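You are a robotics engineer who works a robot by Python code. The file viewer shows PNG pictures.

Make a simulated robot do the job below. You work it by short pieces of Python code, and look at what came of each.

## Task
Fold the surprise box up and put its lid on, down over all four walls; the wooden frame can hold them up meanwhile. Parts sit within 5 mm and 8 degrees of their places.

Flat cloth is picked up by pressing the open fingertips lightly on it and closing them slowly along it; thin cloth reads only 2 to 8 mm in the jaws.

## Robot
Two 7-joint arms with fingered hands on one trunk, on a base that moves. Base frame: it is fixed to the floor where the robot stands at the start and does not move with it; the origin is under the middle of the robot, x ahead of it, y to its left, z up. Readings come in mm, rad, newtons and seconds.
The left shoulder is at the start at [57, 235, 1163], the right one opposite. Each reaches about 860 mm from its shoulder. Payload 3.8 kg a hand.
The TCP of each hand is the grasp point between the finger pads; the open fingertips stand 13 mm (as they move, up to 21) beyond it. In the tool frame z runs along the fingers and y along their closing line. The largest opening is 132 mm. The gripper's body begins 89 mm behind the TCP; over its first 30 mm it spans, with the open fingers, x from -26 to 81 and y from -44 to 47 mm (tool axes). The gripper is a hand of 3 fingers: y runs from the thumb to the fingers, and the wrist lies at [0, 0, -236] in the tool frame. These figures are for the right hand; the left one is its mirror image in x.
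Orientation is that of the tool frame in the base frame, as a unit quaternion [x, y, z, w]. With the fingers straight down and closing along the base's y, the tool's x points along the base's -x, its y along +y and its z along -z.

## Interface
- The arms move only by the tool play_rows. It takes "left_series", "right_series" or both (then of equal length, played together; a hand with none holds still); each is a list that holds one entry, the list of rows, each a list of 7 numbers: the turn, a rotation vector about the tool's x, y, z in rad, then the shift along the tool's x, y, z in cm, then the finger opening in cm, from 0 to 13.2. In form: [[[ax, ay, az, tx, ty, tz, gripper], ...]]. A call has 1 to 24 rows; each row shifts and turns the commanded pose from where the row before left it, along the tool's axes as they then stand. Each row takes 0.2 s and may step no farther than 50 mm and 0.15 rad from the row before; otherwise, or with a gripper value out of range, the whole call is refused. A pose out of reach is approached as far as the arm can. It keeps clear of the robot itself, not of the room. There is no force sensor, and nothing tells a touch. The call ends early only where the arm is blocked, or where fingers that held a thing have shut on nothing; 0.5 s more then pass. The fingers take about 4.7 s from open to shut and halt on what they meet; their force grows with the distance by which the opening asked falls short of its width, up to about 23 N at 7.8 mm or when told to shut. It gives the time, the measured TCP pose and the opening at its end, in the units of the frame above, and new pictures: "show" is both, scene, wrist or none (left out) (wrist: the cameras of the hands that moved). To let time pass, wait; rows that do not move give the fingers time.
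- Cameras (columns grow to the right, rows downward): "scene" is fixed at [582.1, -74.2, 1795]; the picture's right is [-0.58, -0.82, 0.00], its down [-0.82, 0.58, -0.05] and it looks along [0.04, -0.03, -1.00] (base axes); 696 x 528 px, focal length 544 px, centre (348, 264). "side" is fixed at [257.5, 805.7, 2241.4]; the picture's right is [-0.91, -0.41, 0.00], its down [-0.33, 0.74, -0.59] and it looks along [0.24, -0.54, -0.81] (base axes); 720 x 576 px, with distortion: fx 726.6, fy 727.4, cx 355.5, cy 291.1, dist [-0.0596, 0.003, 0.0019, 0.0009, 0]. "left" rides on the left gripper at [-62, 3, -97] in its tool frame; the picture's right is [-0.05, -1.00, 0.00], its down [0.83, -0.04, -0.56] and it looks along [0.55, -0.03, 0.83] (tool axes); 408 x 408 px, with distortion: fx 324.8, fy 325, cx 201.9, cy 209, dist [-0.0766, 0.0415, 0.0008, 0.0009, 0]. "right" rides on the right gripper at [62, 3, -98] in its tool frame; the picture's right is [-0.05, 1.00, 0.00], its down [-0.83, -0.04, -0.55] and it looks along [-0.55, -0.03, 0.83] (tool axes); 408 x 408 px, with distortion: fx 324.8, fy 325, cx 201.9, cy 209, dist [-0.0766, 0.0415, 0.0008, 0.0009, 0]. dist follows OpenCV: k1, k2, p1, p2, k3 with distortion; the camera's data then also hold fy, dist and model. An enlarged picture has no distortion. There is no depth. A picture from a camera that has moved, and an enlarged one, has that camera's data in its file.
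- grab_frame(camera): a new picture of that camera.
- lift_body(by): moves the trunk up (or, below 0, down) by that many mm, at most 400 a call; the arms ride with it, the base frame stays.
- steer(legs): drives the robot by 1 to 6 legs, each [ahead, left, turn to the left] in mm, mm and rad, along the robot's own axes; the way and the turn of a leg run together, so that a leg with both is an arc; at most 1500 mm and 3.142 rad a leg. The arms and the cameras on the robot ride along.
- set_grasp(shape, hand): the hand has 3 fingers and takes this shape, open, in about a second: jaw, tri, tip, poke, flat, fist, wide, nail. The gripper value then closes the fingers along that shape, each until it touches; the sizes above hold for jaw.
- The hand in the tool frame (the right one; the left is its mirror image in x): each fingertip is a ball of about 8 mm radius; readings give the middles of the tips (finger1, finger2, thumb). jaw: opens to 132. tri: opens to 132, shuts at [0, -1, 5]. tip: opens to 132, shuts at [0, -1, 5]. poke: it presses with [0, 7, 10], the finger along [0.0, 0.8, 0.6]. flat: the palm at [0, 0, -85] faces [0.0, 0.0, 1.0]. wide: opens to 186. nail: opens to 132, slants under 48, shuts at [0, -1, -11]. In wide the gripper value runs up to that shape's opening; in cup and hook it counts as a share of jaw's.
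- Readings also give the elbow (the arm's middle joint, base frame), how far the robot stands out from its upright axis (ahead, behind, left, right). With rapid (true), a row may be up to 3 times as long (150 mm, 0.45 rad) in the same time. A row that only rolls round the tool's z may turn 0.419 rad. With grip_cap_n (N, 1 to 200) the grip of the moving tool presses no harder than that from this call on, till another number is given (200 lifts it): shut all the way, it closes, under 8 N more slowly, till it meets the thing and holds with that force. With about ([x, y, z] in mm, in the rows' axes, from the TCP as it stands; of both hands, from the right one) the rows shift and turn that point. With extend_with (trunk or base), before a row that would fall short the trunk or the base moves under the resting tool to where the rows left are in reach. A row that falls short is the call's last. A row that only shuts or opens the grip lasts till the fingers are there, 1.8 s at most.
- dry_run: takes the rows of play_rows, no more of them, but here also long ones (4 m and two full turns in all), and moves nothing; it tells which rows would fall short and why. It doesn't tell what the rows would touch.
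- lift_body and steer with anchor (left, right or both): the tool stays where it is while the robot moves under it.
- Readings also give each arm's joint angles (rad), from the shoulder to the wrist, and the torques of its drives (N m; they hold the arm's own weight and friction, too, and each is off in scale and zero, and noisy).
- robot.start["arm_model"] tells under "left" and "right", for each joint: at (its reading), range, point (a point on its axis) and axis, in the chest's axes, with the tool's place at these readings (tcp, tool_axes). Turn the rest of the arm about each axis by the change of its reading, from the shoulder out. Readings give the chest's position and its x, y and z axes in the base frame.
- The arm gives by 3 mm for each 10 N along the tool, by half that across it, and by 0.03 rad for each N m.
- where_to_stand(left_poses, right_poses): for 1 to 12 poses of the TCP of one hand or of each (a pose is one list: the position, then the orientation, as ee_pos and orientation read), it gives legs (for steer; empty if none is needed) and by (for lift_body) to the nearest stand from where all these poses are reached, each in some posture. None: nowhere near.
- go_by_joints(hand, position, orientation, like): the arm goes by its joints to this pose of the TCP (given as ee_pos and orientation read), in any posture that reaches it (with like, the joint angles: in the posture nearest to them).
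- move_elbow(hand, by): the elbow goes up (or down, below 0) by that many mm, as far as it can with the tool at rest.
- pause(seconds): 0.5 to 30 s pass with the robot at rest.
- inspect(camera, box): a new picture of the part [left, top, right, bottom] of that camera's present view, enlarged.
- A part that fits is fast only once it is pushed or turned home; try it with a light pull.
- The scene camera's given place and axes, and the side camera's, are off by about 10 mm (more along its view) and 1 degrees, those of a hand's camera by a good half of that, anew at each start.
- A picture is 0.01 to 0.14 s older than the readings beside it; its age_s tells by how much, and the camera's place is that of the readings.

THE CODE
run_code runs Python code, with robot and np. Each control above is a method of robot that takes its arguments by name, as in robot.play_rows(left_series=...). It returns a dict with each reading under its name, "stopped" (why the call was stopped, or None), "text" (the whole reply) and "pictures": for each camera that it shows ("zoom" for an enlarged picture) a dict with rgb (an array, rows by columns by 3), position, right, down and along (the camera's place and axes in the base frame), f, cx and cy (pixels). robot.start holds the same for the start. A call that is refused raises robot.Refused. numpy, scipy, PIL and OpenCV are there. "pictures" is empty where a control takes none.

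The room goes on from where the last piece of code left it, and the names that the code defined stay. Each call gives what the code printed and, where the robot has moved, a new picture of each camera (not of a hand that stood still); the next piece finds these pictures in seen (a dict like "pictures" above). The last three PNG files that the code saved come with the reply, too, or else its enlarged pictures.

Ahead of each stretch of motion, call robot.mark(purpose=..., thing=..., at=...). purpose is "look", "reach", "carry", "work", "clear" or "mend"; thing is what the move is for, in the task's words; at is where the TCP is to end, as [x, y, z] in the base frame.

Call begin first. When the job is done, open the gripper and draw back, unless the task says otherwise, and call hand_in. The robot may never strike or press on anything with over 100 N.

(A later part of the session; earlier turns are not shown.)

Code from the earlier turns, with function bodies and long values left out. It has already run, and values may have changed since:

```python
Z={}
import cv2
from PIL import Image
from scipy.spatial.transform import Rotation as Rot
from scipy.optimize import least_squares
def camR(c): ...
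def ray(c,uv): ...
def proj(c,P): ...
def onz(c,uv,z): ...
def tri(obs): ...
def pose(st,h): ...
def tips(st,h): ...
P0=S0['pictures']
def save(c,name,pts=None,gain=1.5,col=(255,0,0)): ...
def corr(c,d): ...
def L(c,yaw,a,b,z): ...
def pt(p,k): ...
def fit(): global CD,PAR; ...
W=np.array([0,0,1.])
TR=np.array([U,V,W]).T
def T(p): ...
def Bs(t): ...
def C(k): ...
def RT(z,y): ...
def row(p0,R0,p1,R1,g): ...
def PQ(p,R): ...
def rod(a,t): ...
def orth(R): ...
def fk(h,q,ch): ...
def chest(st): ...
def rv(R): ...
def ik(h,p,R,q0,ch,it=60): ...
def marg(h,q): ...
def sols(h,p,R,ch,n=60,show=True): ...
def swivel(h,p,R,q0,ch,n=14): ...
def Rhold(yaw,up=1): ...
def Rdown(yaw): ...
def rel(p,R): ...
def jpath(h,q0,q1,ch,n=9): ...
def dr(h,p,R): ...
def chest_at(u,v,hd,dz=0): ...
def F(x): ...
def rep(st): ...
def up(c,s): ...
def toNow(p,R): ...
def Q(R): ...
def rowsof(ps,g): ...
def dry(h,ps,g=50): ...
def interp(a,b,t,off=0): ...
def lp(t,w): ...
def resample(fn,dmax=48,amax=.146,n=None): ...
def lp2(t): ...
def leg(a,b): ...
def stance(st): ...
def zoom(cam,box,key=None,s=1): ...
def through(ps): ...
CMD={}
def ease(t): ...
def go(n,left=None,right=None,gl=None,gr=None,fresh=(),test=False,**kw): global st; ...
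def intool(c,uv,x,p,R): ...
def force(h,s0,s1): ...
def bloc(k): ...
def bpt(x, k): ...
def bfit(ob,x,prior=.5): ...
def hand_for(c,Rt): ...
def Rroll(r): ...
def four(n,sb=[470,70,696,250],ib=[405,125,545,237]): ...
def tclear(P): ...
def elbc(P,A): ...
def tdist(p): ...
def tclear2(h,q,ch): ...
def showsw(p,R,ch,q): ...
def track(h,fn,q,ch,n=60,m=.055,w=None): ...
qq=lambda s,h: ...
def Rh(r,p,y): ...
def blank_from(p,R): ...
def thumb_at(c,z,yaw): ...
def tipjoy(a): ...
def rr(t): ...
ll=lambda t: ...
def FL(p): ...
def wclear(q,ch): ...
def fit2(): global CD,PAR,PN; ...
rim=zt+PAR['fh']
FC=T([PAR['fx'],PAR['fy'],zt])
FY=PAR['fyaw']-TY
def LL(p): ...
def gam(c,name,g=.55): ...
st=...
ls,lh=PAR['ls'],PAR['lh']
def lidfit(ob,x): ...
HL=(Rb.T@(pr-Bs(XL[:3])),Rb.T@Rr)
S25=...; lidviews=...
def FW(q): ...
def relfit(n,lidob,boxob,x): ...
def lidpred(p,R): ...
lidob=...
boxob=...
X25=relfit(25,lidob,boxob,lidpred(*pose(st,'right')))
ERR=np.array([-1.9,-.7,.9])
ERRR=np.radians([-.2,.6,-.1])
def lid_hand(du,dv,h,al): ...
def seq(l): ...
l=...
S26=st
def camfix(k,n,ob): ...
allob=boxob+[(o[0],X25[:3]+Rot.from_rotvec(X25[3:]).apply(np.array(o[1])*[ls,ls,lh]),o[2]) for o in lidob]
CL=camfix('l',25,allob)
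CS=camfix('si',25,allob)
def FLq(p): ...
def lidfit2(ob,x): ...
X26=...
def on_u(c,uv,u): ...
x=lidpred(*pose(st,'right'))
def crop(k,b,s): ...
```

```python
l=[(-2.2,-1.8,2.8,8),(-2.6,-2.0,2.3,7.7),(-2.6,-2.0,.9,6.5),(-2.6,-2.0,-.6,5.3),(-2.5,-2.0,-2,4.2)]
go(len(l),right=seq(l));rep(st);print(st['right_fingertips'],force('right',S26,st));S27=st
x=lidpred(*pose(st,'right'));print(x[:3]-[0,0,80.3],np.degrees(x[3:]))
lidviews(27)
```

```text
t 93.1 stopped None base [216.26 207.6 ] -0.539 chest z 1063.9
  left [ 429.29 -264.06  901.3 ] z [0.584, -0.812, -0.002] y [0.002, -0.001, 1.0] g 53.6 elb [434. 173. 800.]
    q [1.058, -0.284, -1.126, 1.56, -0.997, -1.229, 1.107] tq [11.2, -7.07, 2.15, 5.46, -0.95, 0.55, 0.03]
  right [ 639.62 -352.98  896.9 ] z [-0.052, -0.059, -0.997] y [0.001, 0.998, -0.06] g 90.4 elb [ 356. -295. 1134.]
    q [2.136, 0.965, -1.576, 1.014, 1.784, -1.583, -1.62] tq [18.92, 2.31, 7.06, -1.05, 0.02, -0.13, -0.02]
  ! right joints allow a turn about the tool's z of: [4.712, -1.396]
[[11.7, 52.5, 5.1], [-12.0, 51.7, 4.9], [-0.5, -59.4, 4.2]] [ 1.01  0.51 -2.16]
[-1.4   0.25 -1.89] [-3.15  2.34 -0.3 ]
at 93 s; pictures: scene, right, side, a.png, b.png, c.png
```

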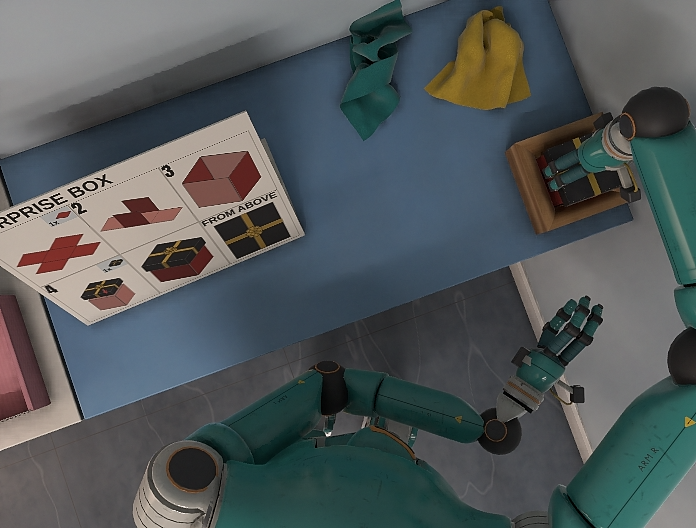

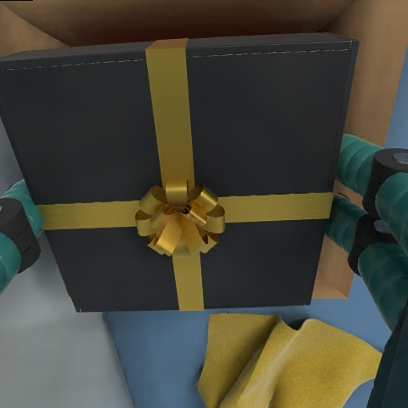

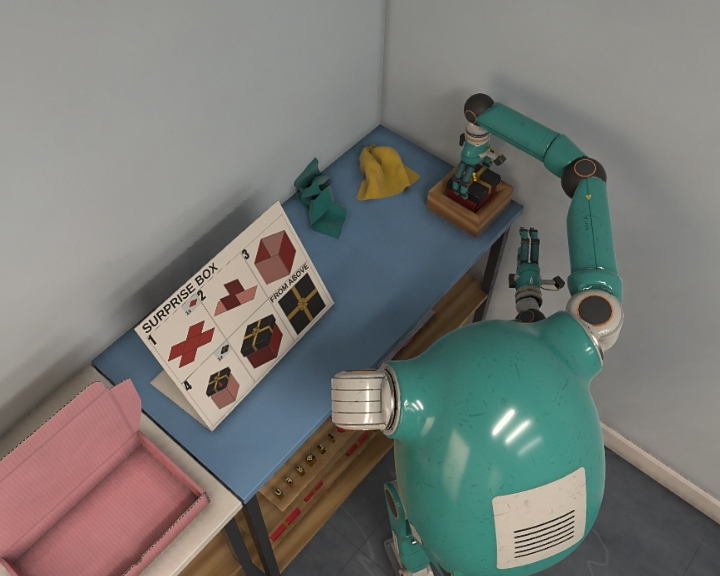

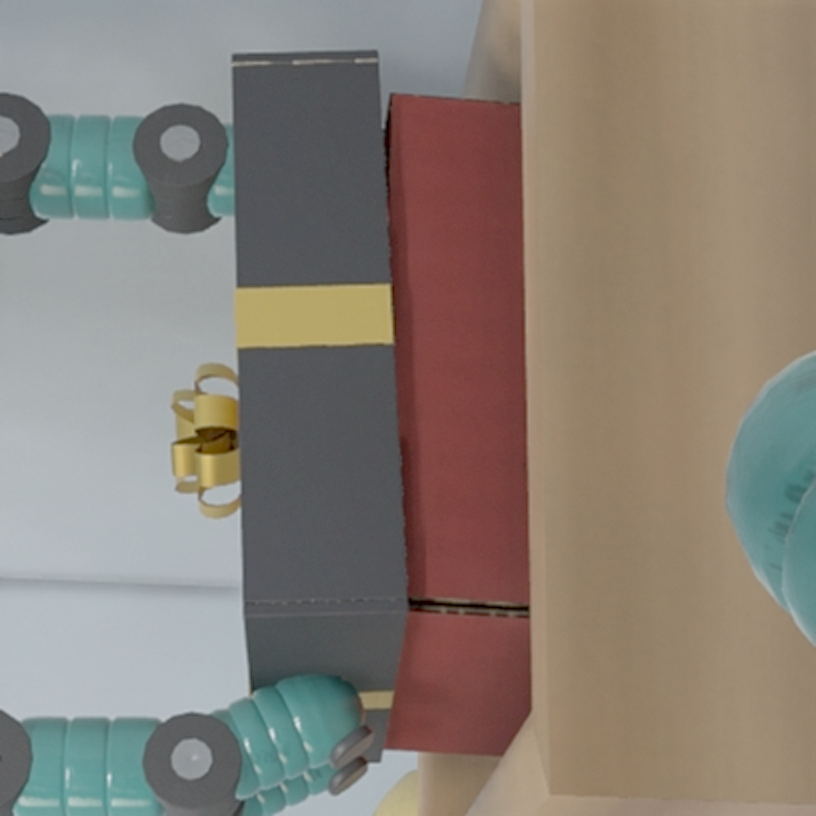

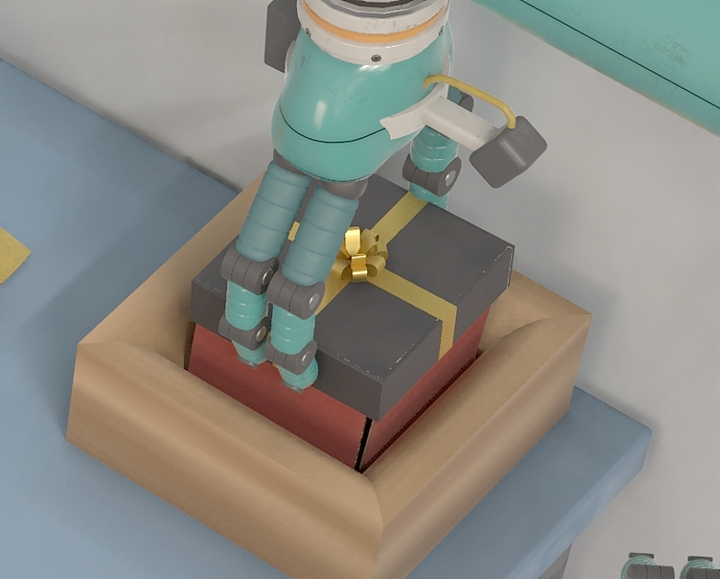

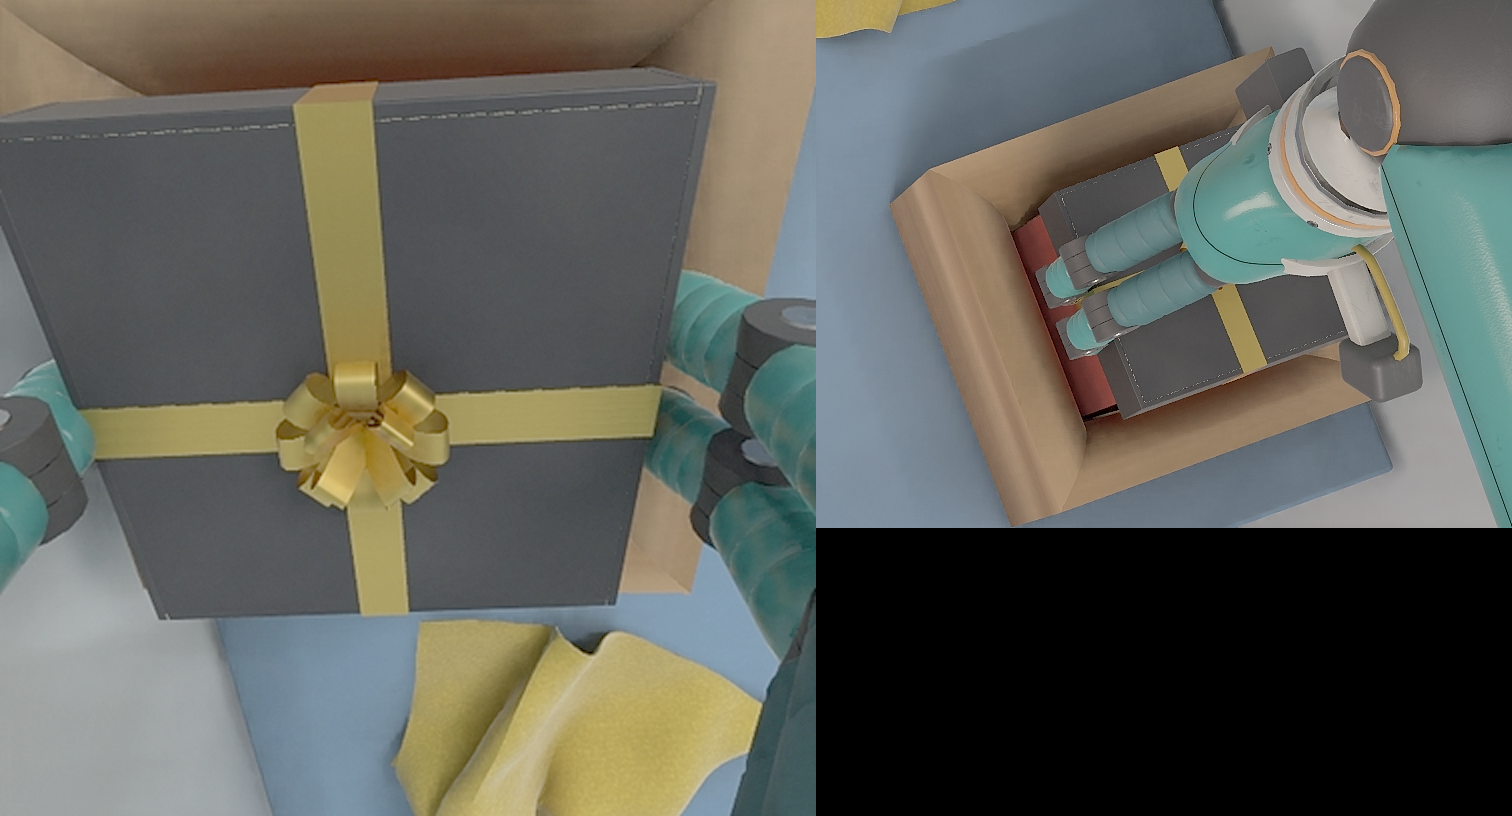

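```python
X27=lidfit2([(CL,(-1,-1,0),(377,50)),(CL,(-1,-1,1),(231,53)),(CL,(-1,1,0),(408,608)),(CL,(-1,1,1),(244,613)),(CL,(1,1,0),(381,762)),(CS,(-1,1,1),(381,382)),(CS,(-1,1,0),(378,422)),(CS,(-1,-1,1),(516,244)),(CS,(-1,-1,0),(511,284)),(CS,(1,1,1),(192,280)),(CS,(1,1,0),(190,320))],X26)
for k in [(-1,-1),(-1,1),(1,-1),(1,1)]: print('inner corner',k,X27[:3]+Rot.from_rotvec(X27[3:]).apply([47.05*k[0],47.05*k[1],0]))
Image.fromarray(np.vstack([np.hstack([crop(k,b,3) for k in ['l_26','l_27']]) for b in [(340,40,540,140),(340,570,540,650),(330,720,530,800)]])).save('b.png')
gam(zoom('left',[180,118,248,186],'l_27b',2),'a.png')
```

```text
lid [-2.2  -2.24 -2.21] [-3.39  2.74  0.24] [-1.5 -1.9  0.8 -0.8 -1.6 -0.   0.8  0.1 -0.2 -0.5  0.6  1.9 -0.4  0.1 -2.1  1.7 -2.5  0.6 -1.4  1.1 -1.4 -0.4]
inner corner (-1, -1) [-48.93 -49.34  83.13]
inner corner (-1, 1) [-49.46  44.6   77.57]
inner corner (1, -1) [ 45.06 -49.08  78.61]
inner corner (1, 1) [44.53 44.86 73.06]
at 93 s; pictures: b.png, a.png
```

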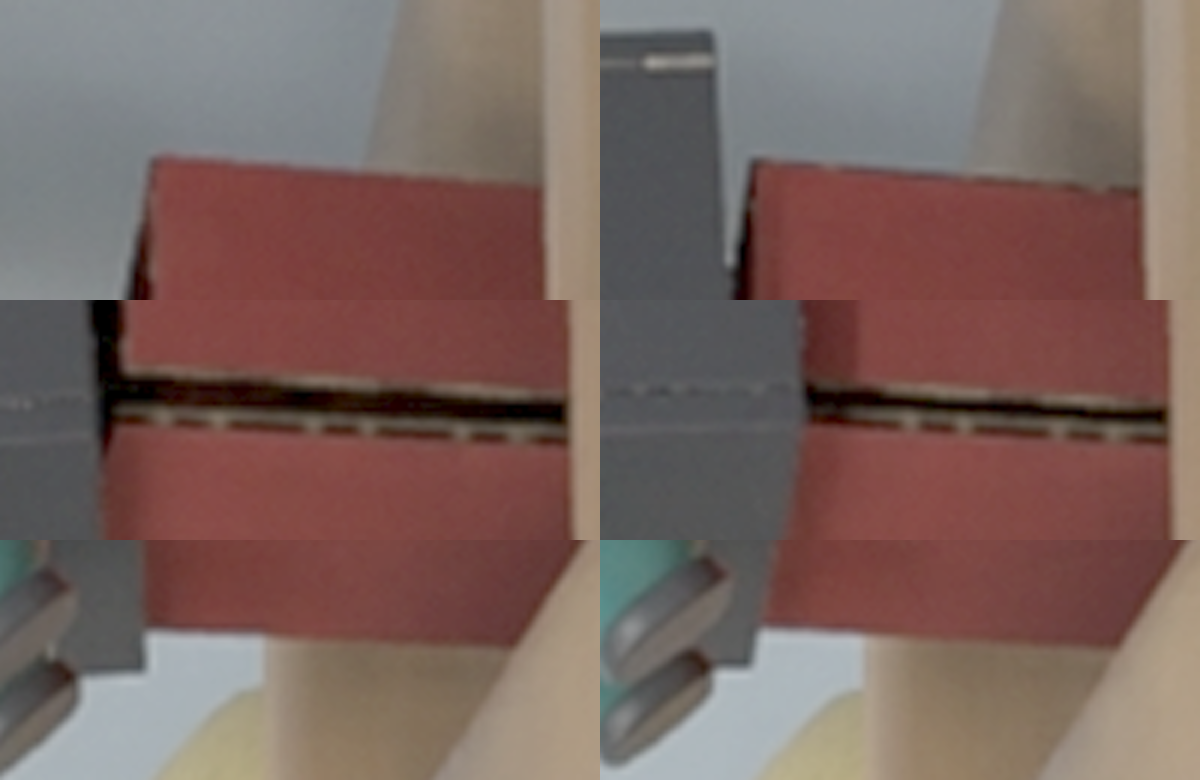

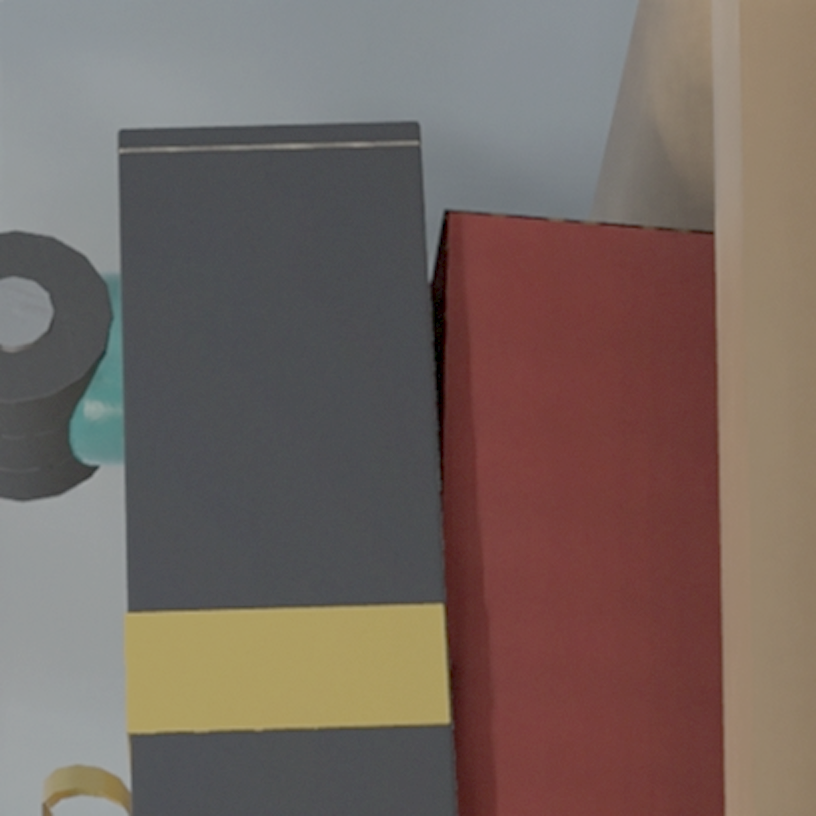

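```python
l=[(-2.3,-1.7,-3.5,3),(-1.9,-1.4,-5.5,1.6),(-1.2,-1.0,-7.5,.5),(-.6,-.5,-10,0),(-.3,-.4,-13,0),(-.2,-.4,-16,0),(-.2,-.4,-18.5,0),(-.2,-.4,-20.7,0),(-.2,-.4,-22.2,0),(-.2,-.4,-23,0)]
robot.mark(purpose='work',thing='lid',at=F(Bs(lid_hand(*l[-1])[0])))
go(len(l),right=seq(l));rep(st);print(st['right_fingertips'],force('right',S26,st));S28=st
x=lidpred(*pose(st,'right'));print(x[:3]-[0,0,80.3],np.degrees(x[3:]))
lidviews(28)
```

```text
t 95.3 stopped None base [216.16 207.58] -0.539 chest z 1064.3
  left [ 429.23 -263.87  901.4 ] z [0.584, -0.812, -0.002] y [0.002, -0.001, 1.0] g 53.6 elb [434. 173. 800.]
    q [1.056, -0.284, -1.126, 1.56, -0.998, -1.229, 1.107] tq [10.97, -6.99, 2.33, 5.42, -0.9, 0.59, 0.03]
  right [ 640.7  -353.51  876.8 ] z [0.001, -0.004, -1.0] y [-0.001, 1.0, -0.004] g 90.4 elb [ 345. -305. 1122.]
    q [2.08, 1.0, -1.539, 1.051, 1.801, -1.513, -1.625] tq [16.44, 2.65, 6.68, -0.49, 0.03, 0.17, 0.07]
  ! right joints allow a turn about the tool's z of: [4.712, -1.396]
[[11.7, 52.5, 5.1], [-12.0, 51.7, 4.9], [-0.5, -59.4, 4.2]] [ 0.64  0.07 -5.61]
[  0.65   0.74 -22.1 ] [ 0.05 -0.68 -0.07]
at 95 s; pictures: scene, right, side, a.png, b.png, c.png
```

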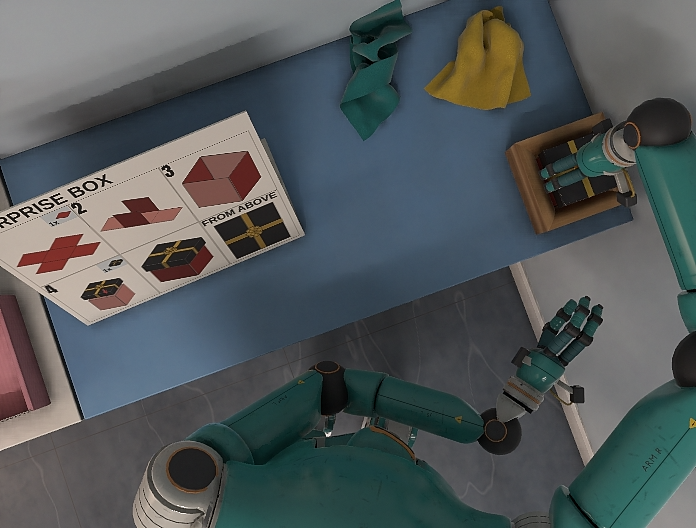

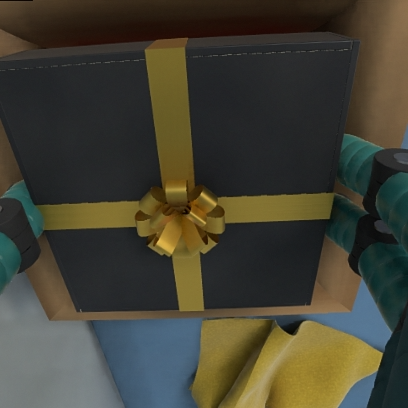

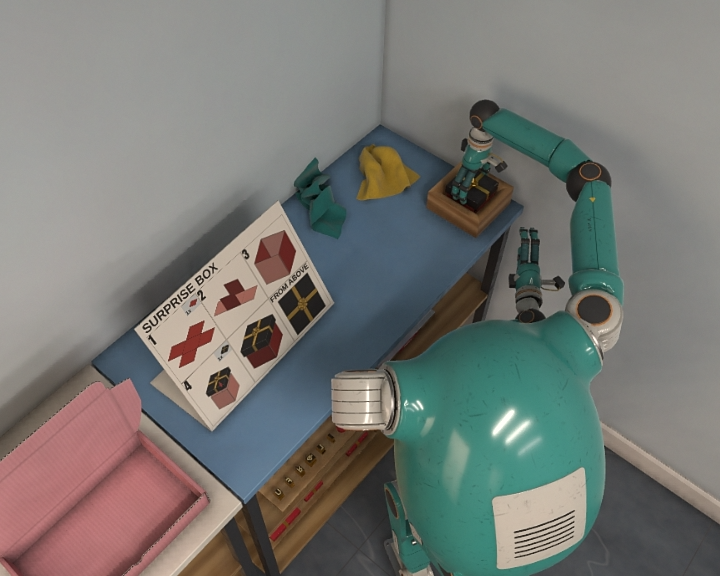

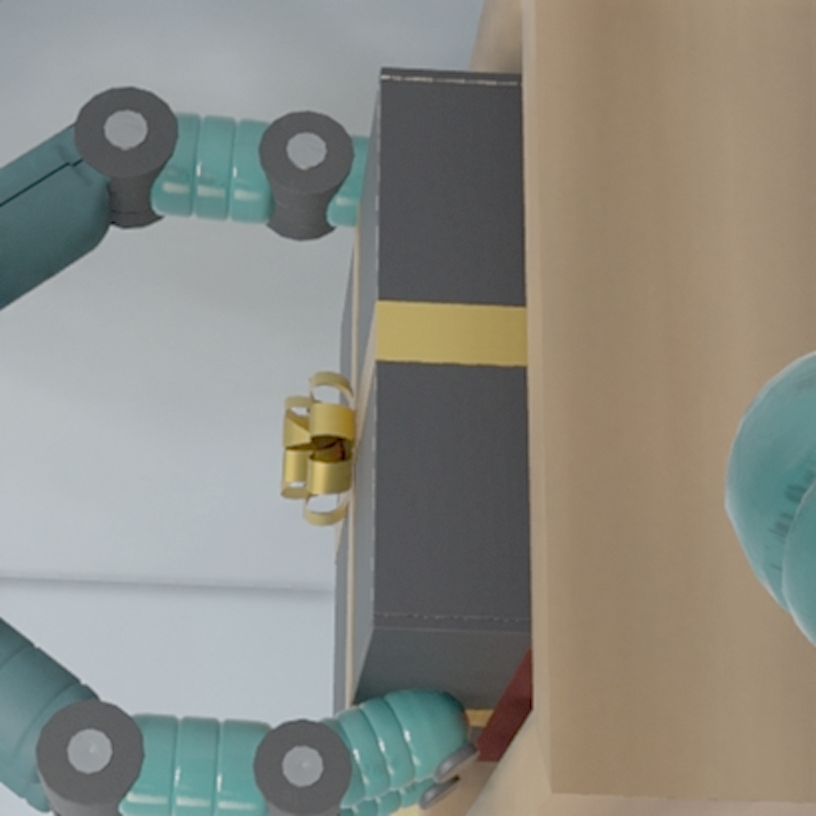

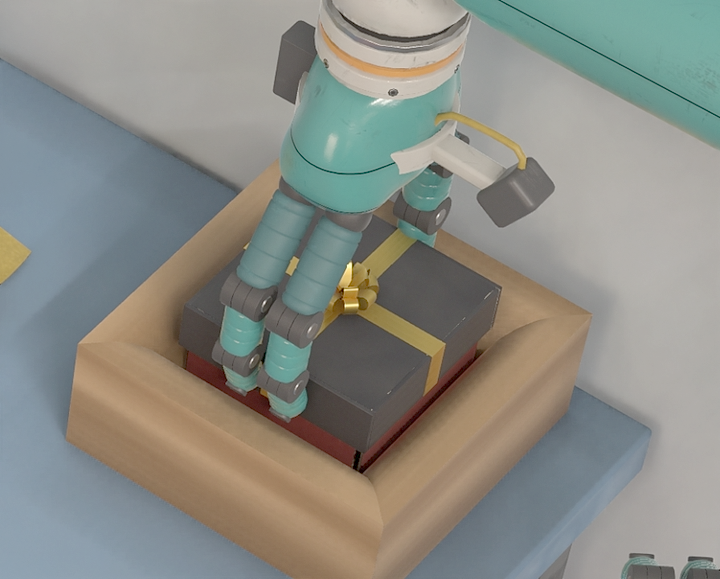

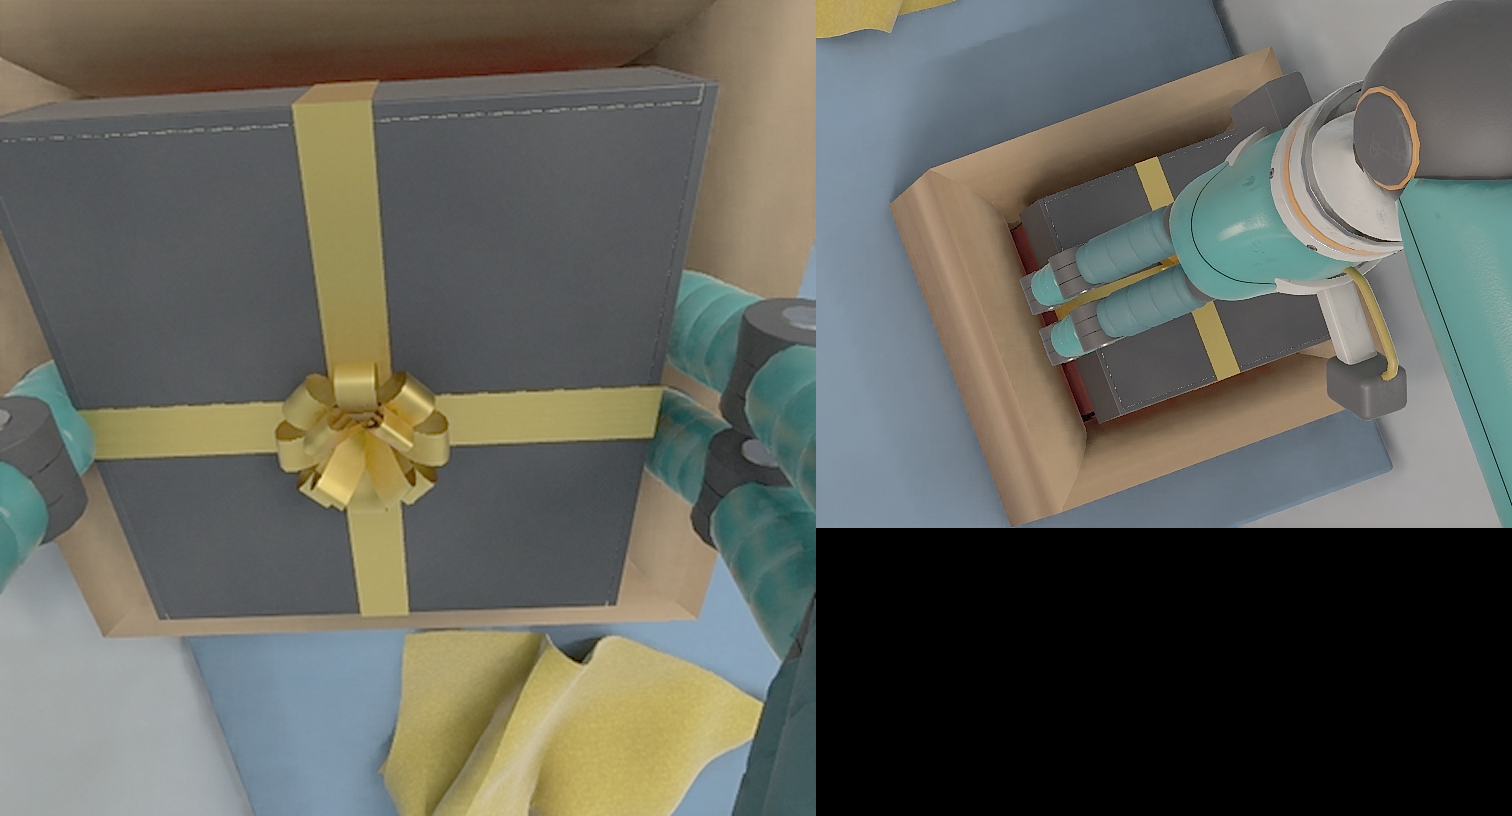

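```python
p0=T(CMD['right'][0]);tgt=[590,-250,1000]
robot.mark(purpose='clear',thing='lid',at=F(Bs(tgt)))
ok=go(1,gr=114);print(st['right_grip_width'],st['right_fingertips'])
if ok and st['right_grip_width']>108:
    w=[([p0[0],p0[1]+1,920],Rdown(0)),(tgt,Rdown(0))]
    qs=track('right',through([CMD['right']]+[(Bs(p),R) for p,R in w]),qq(st,'right'),chest(st),n=20);cl=min(wclear(x,chest(st)) for x in qs);print('wall clearance',cl)
    if cl>40:
        go(10,right=w,gr=132);rep(st);S29=st
        gam(zoom('scene',[490,100,660,235],'sc_29'),'a.png');gam(zoom('side',[420,135,530,231],'si_29'),'b.png');gam(zoom('left',[150,120,290,260],'l_29',2),'c.png')
```

```text
114.3 [[12.8, 65.7, 5.1], [-12.5, 65.8, 4.8], [-0.5, -66.7, 3.7]]
wall clearance 53.40564511125683
t 99.6 stopped None base [216.26 207.6 ] -0.539 chest z 1063.6
  left [ 429.58 -263.98  901.2 ] z [0.584, -0.812, -0.003] y [0.002, -0.002, 1.0] g 53.6 elb [434. 174. 799.]
    q [1.058, -0.284, -1.124, 1.56, -0.997, -1.229, 1.105] tq [10.98, -7.06, 2.04, 5.51, -0.88, 0.59, -0.02]
  right [ 589.24 -248.54  999.5 ] z [0.004, 0.001, -1.0] y [0.003, 1.0, 0.001] g 132.0 elb [ 302. -310. 1195.]
    q [2.327, 1.162, -1.491, 1.499, 1.929, -1.677, -1.264] tq [15.78, 0.76, 8.39, -1.33, 0.13, -0.15, -0.04]
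  ! right joints allow a turn about the tool's z of: [4.538, -1.745]
at 100 s; pictures: scene, right, side, a.png, b.png, c.png
```

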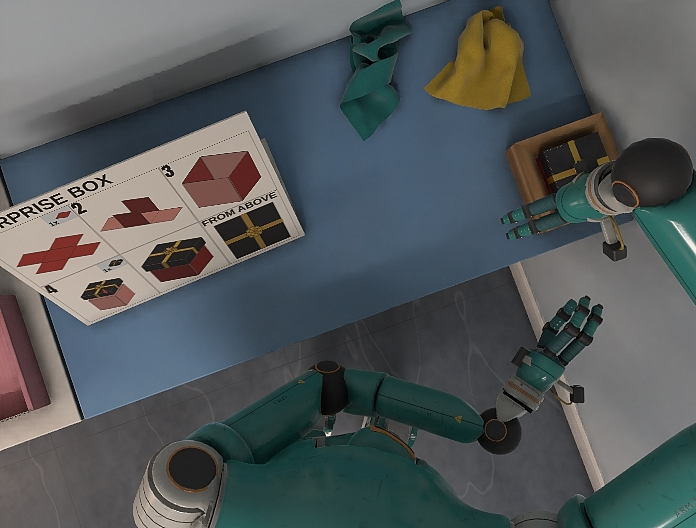

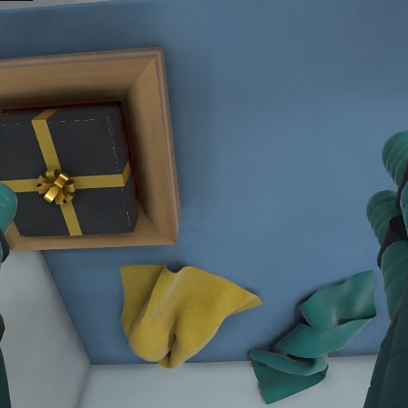

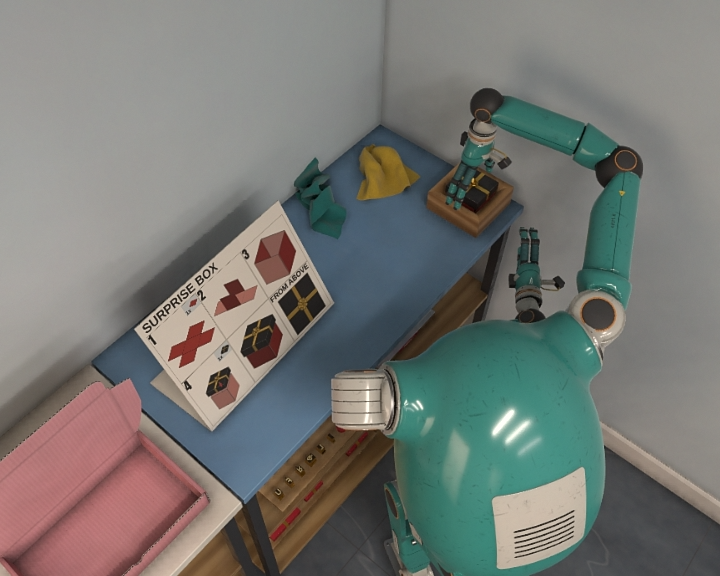

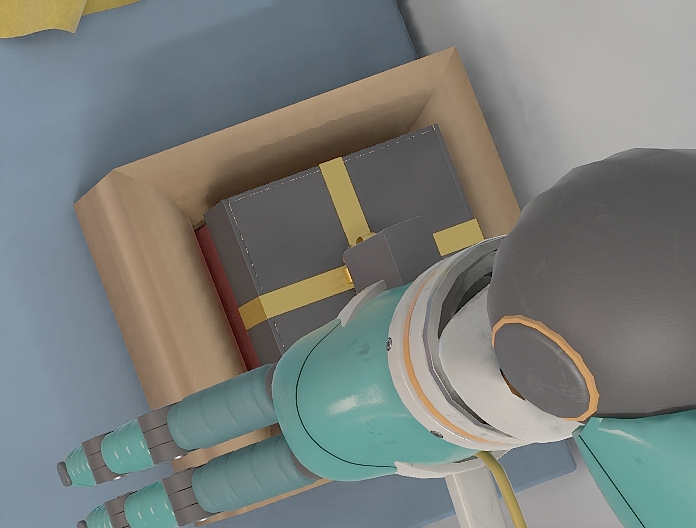

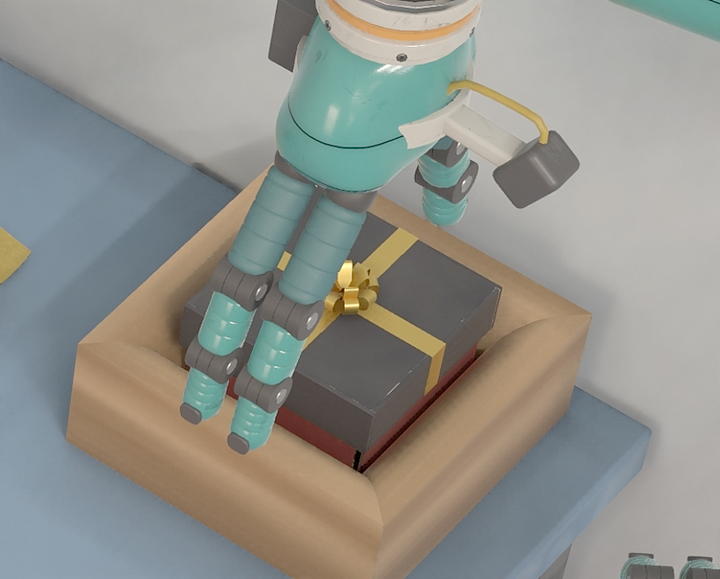

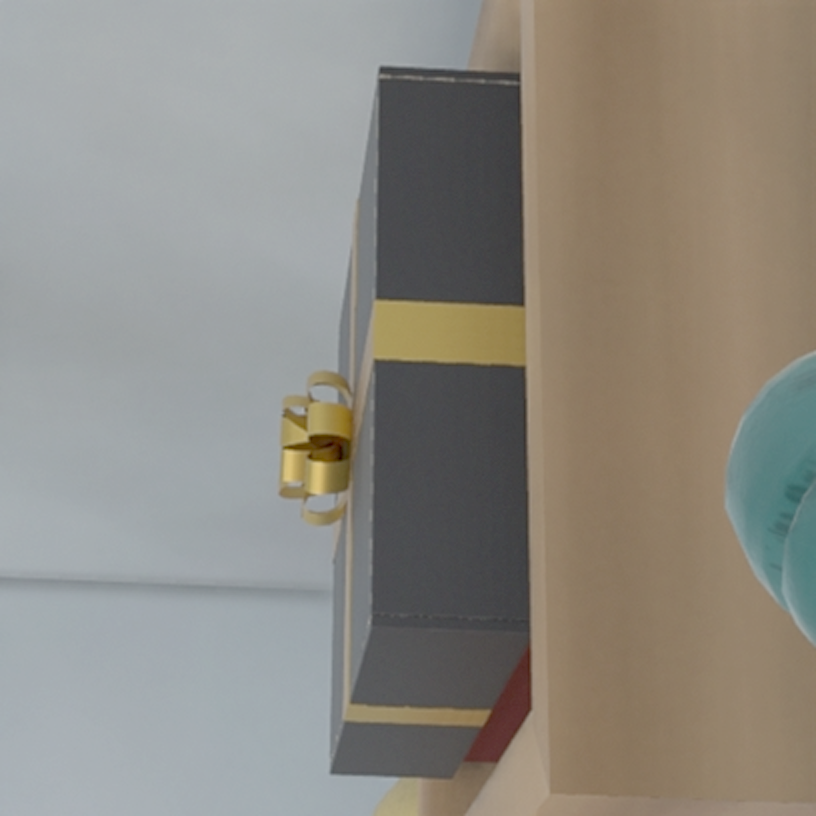

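```python
X29=lidfit2([(CL,(-1,-1,1),(379,66)),(CL,(-1,1,1),(370,627)),(CL,(1,1,1),(330,773)),(CL,(1,1,0),(453,778)),(CS,(-1,1,1),(373,414)),(CS,(-1,1,0),(366,453)),(CS,(-1,-1,1),(503,287)),(CS,(1,1,1),(183,306))],X27)
print('lid top above wall tops',X29[2]+lh-80.3)
a=P0['scene']['rgb'];b=robot.grab_frame(camera='scene')['pictures']['scene']['rgb']
Image.fromarray(np.vstack([a[:340],b[:340]])).save('a.png')
```

```text
lid [ -0.65   0.17 -21.7 ] [0.1  0.22 0.07] [-0.2 -0.9 -0.4 -0.5  1.4  0.8 -0.8  0.3 -0.6  0.9 -1.6  0.4 -0.5  0.2  1.1 -1.1]
lid top above wall tops 2.2512424009883745
at 100 s; pictures: a.png
```

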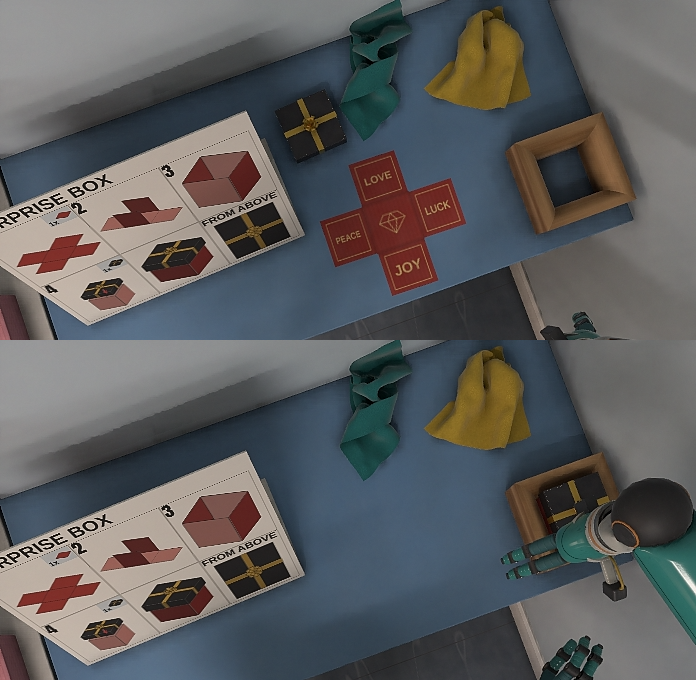

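Request:
hand_in()

```text
Handed in.
```

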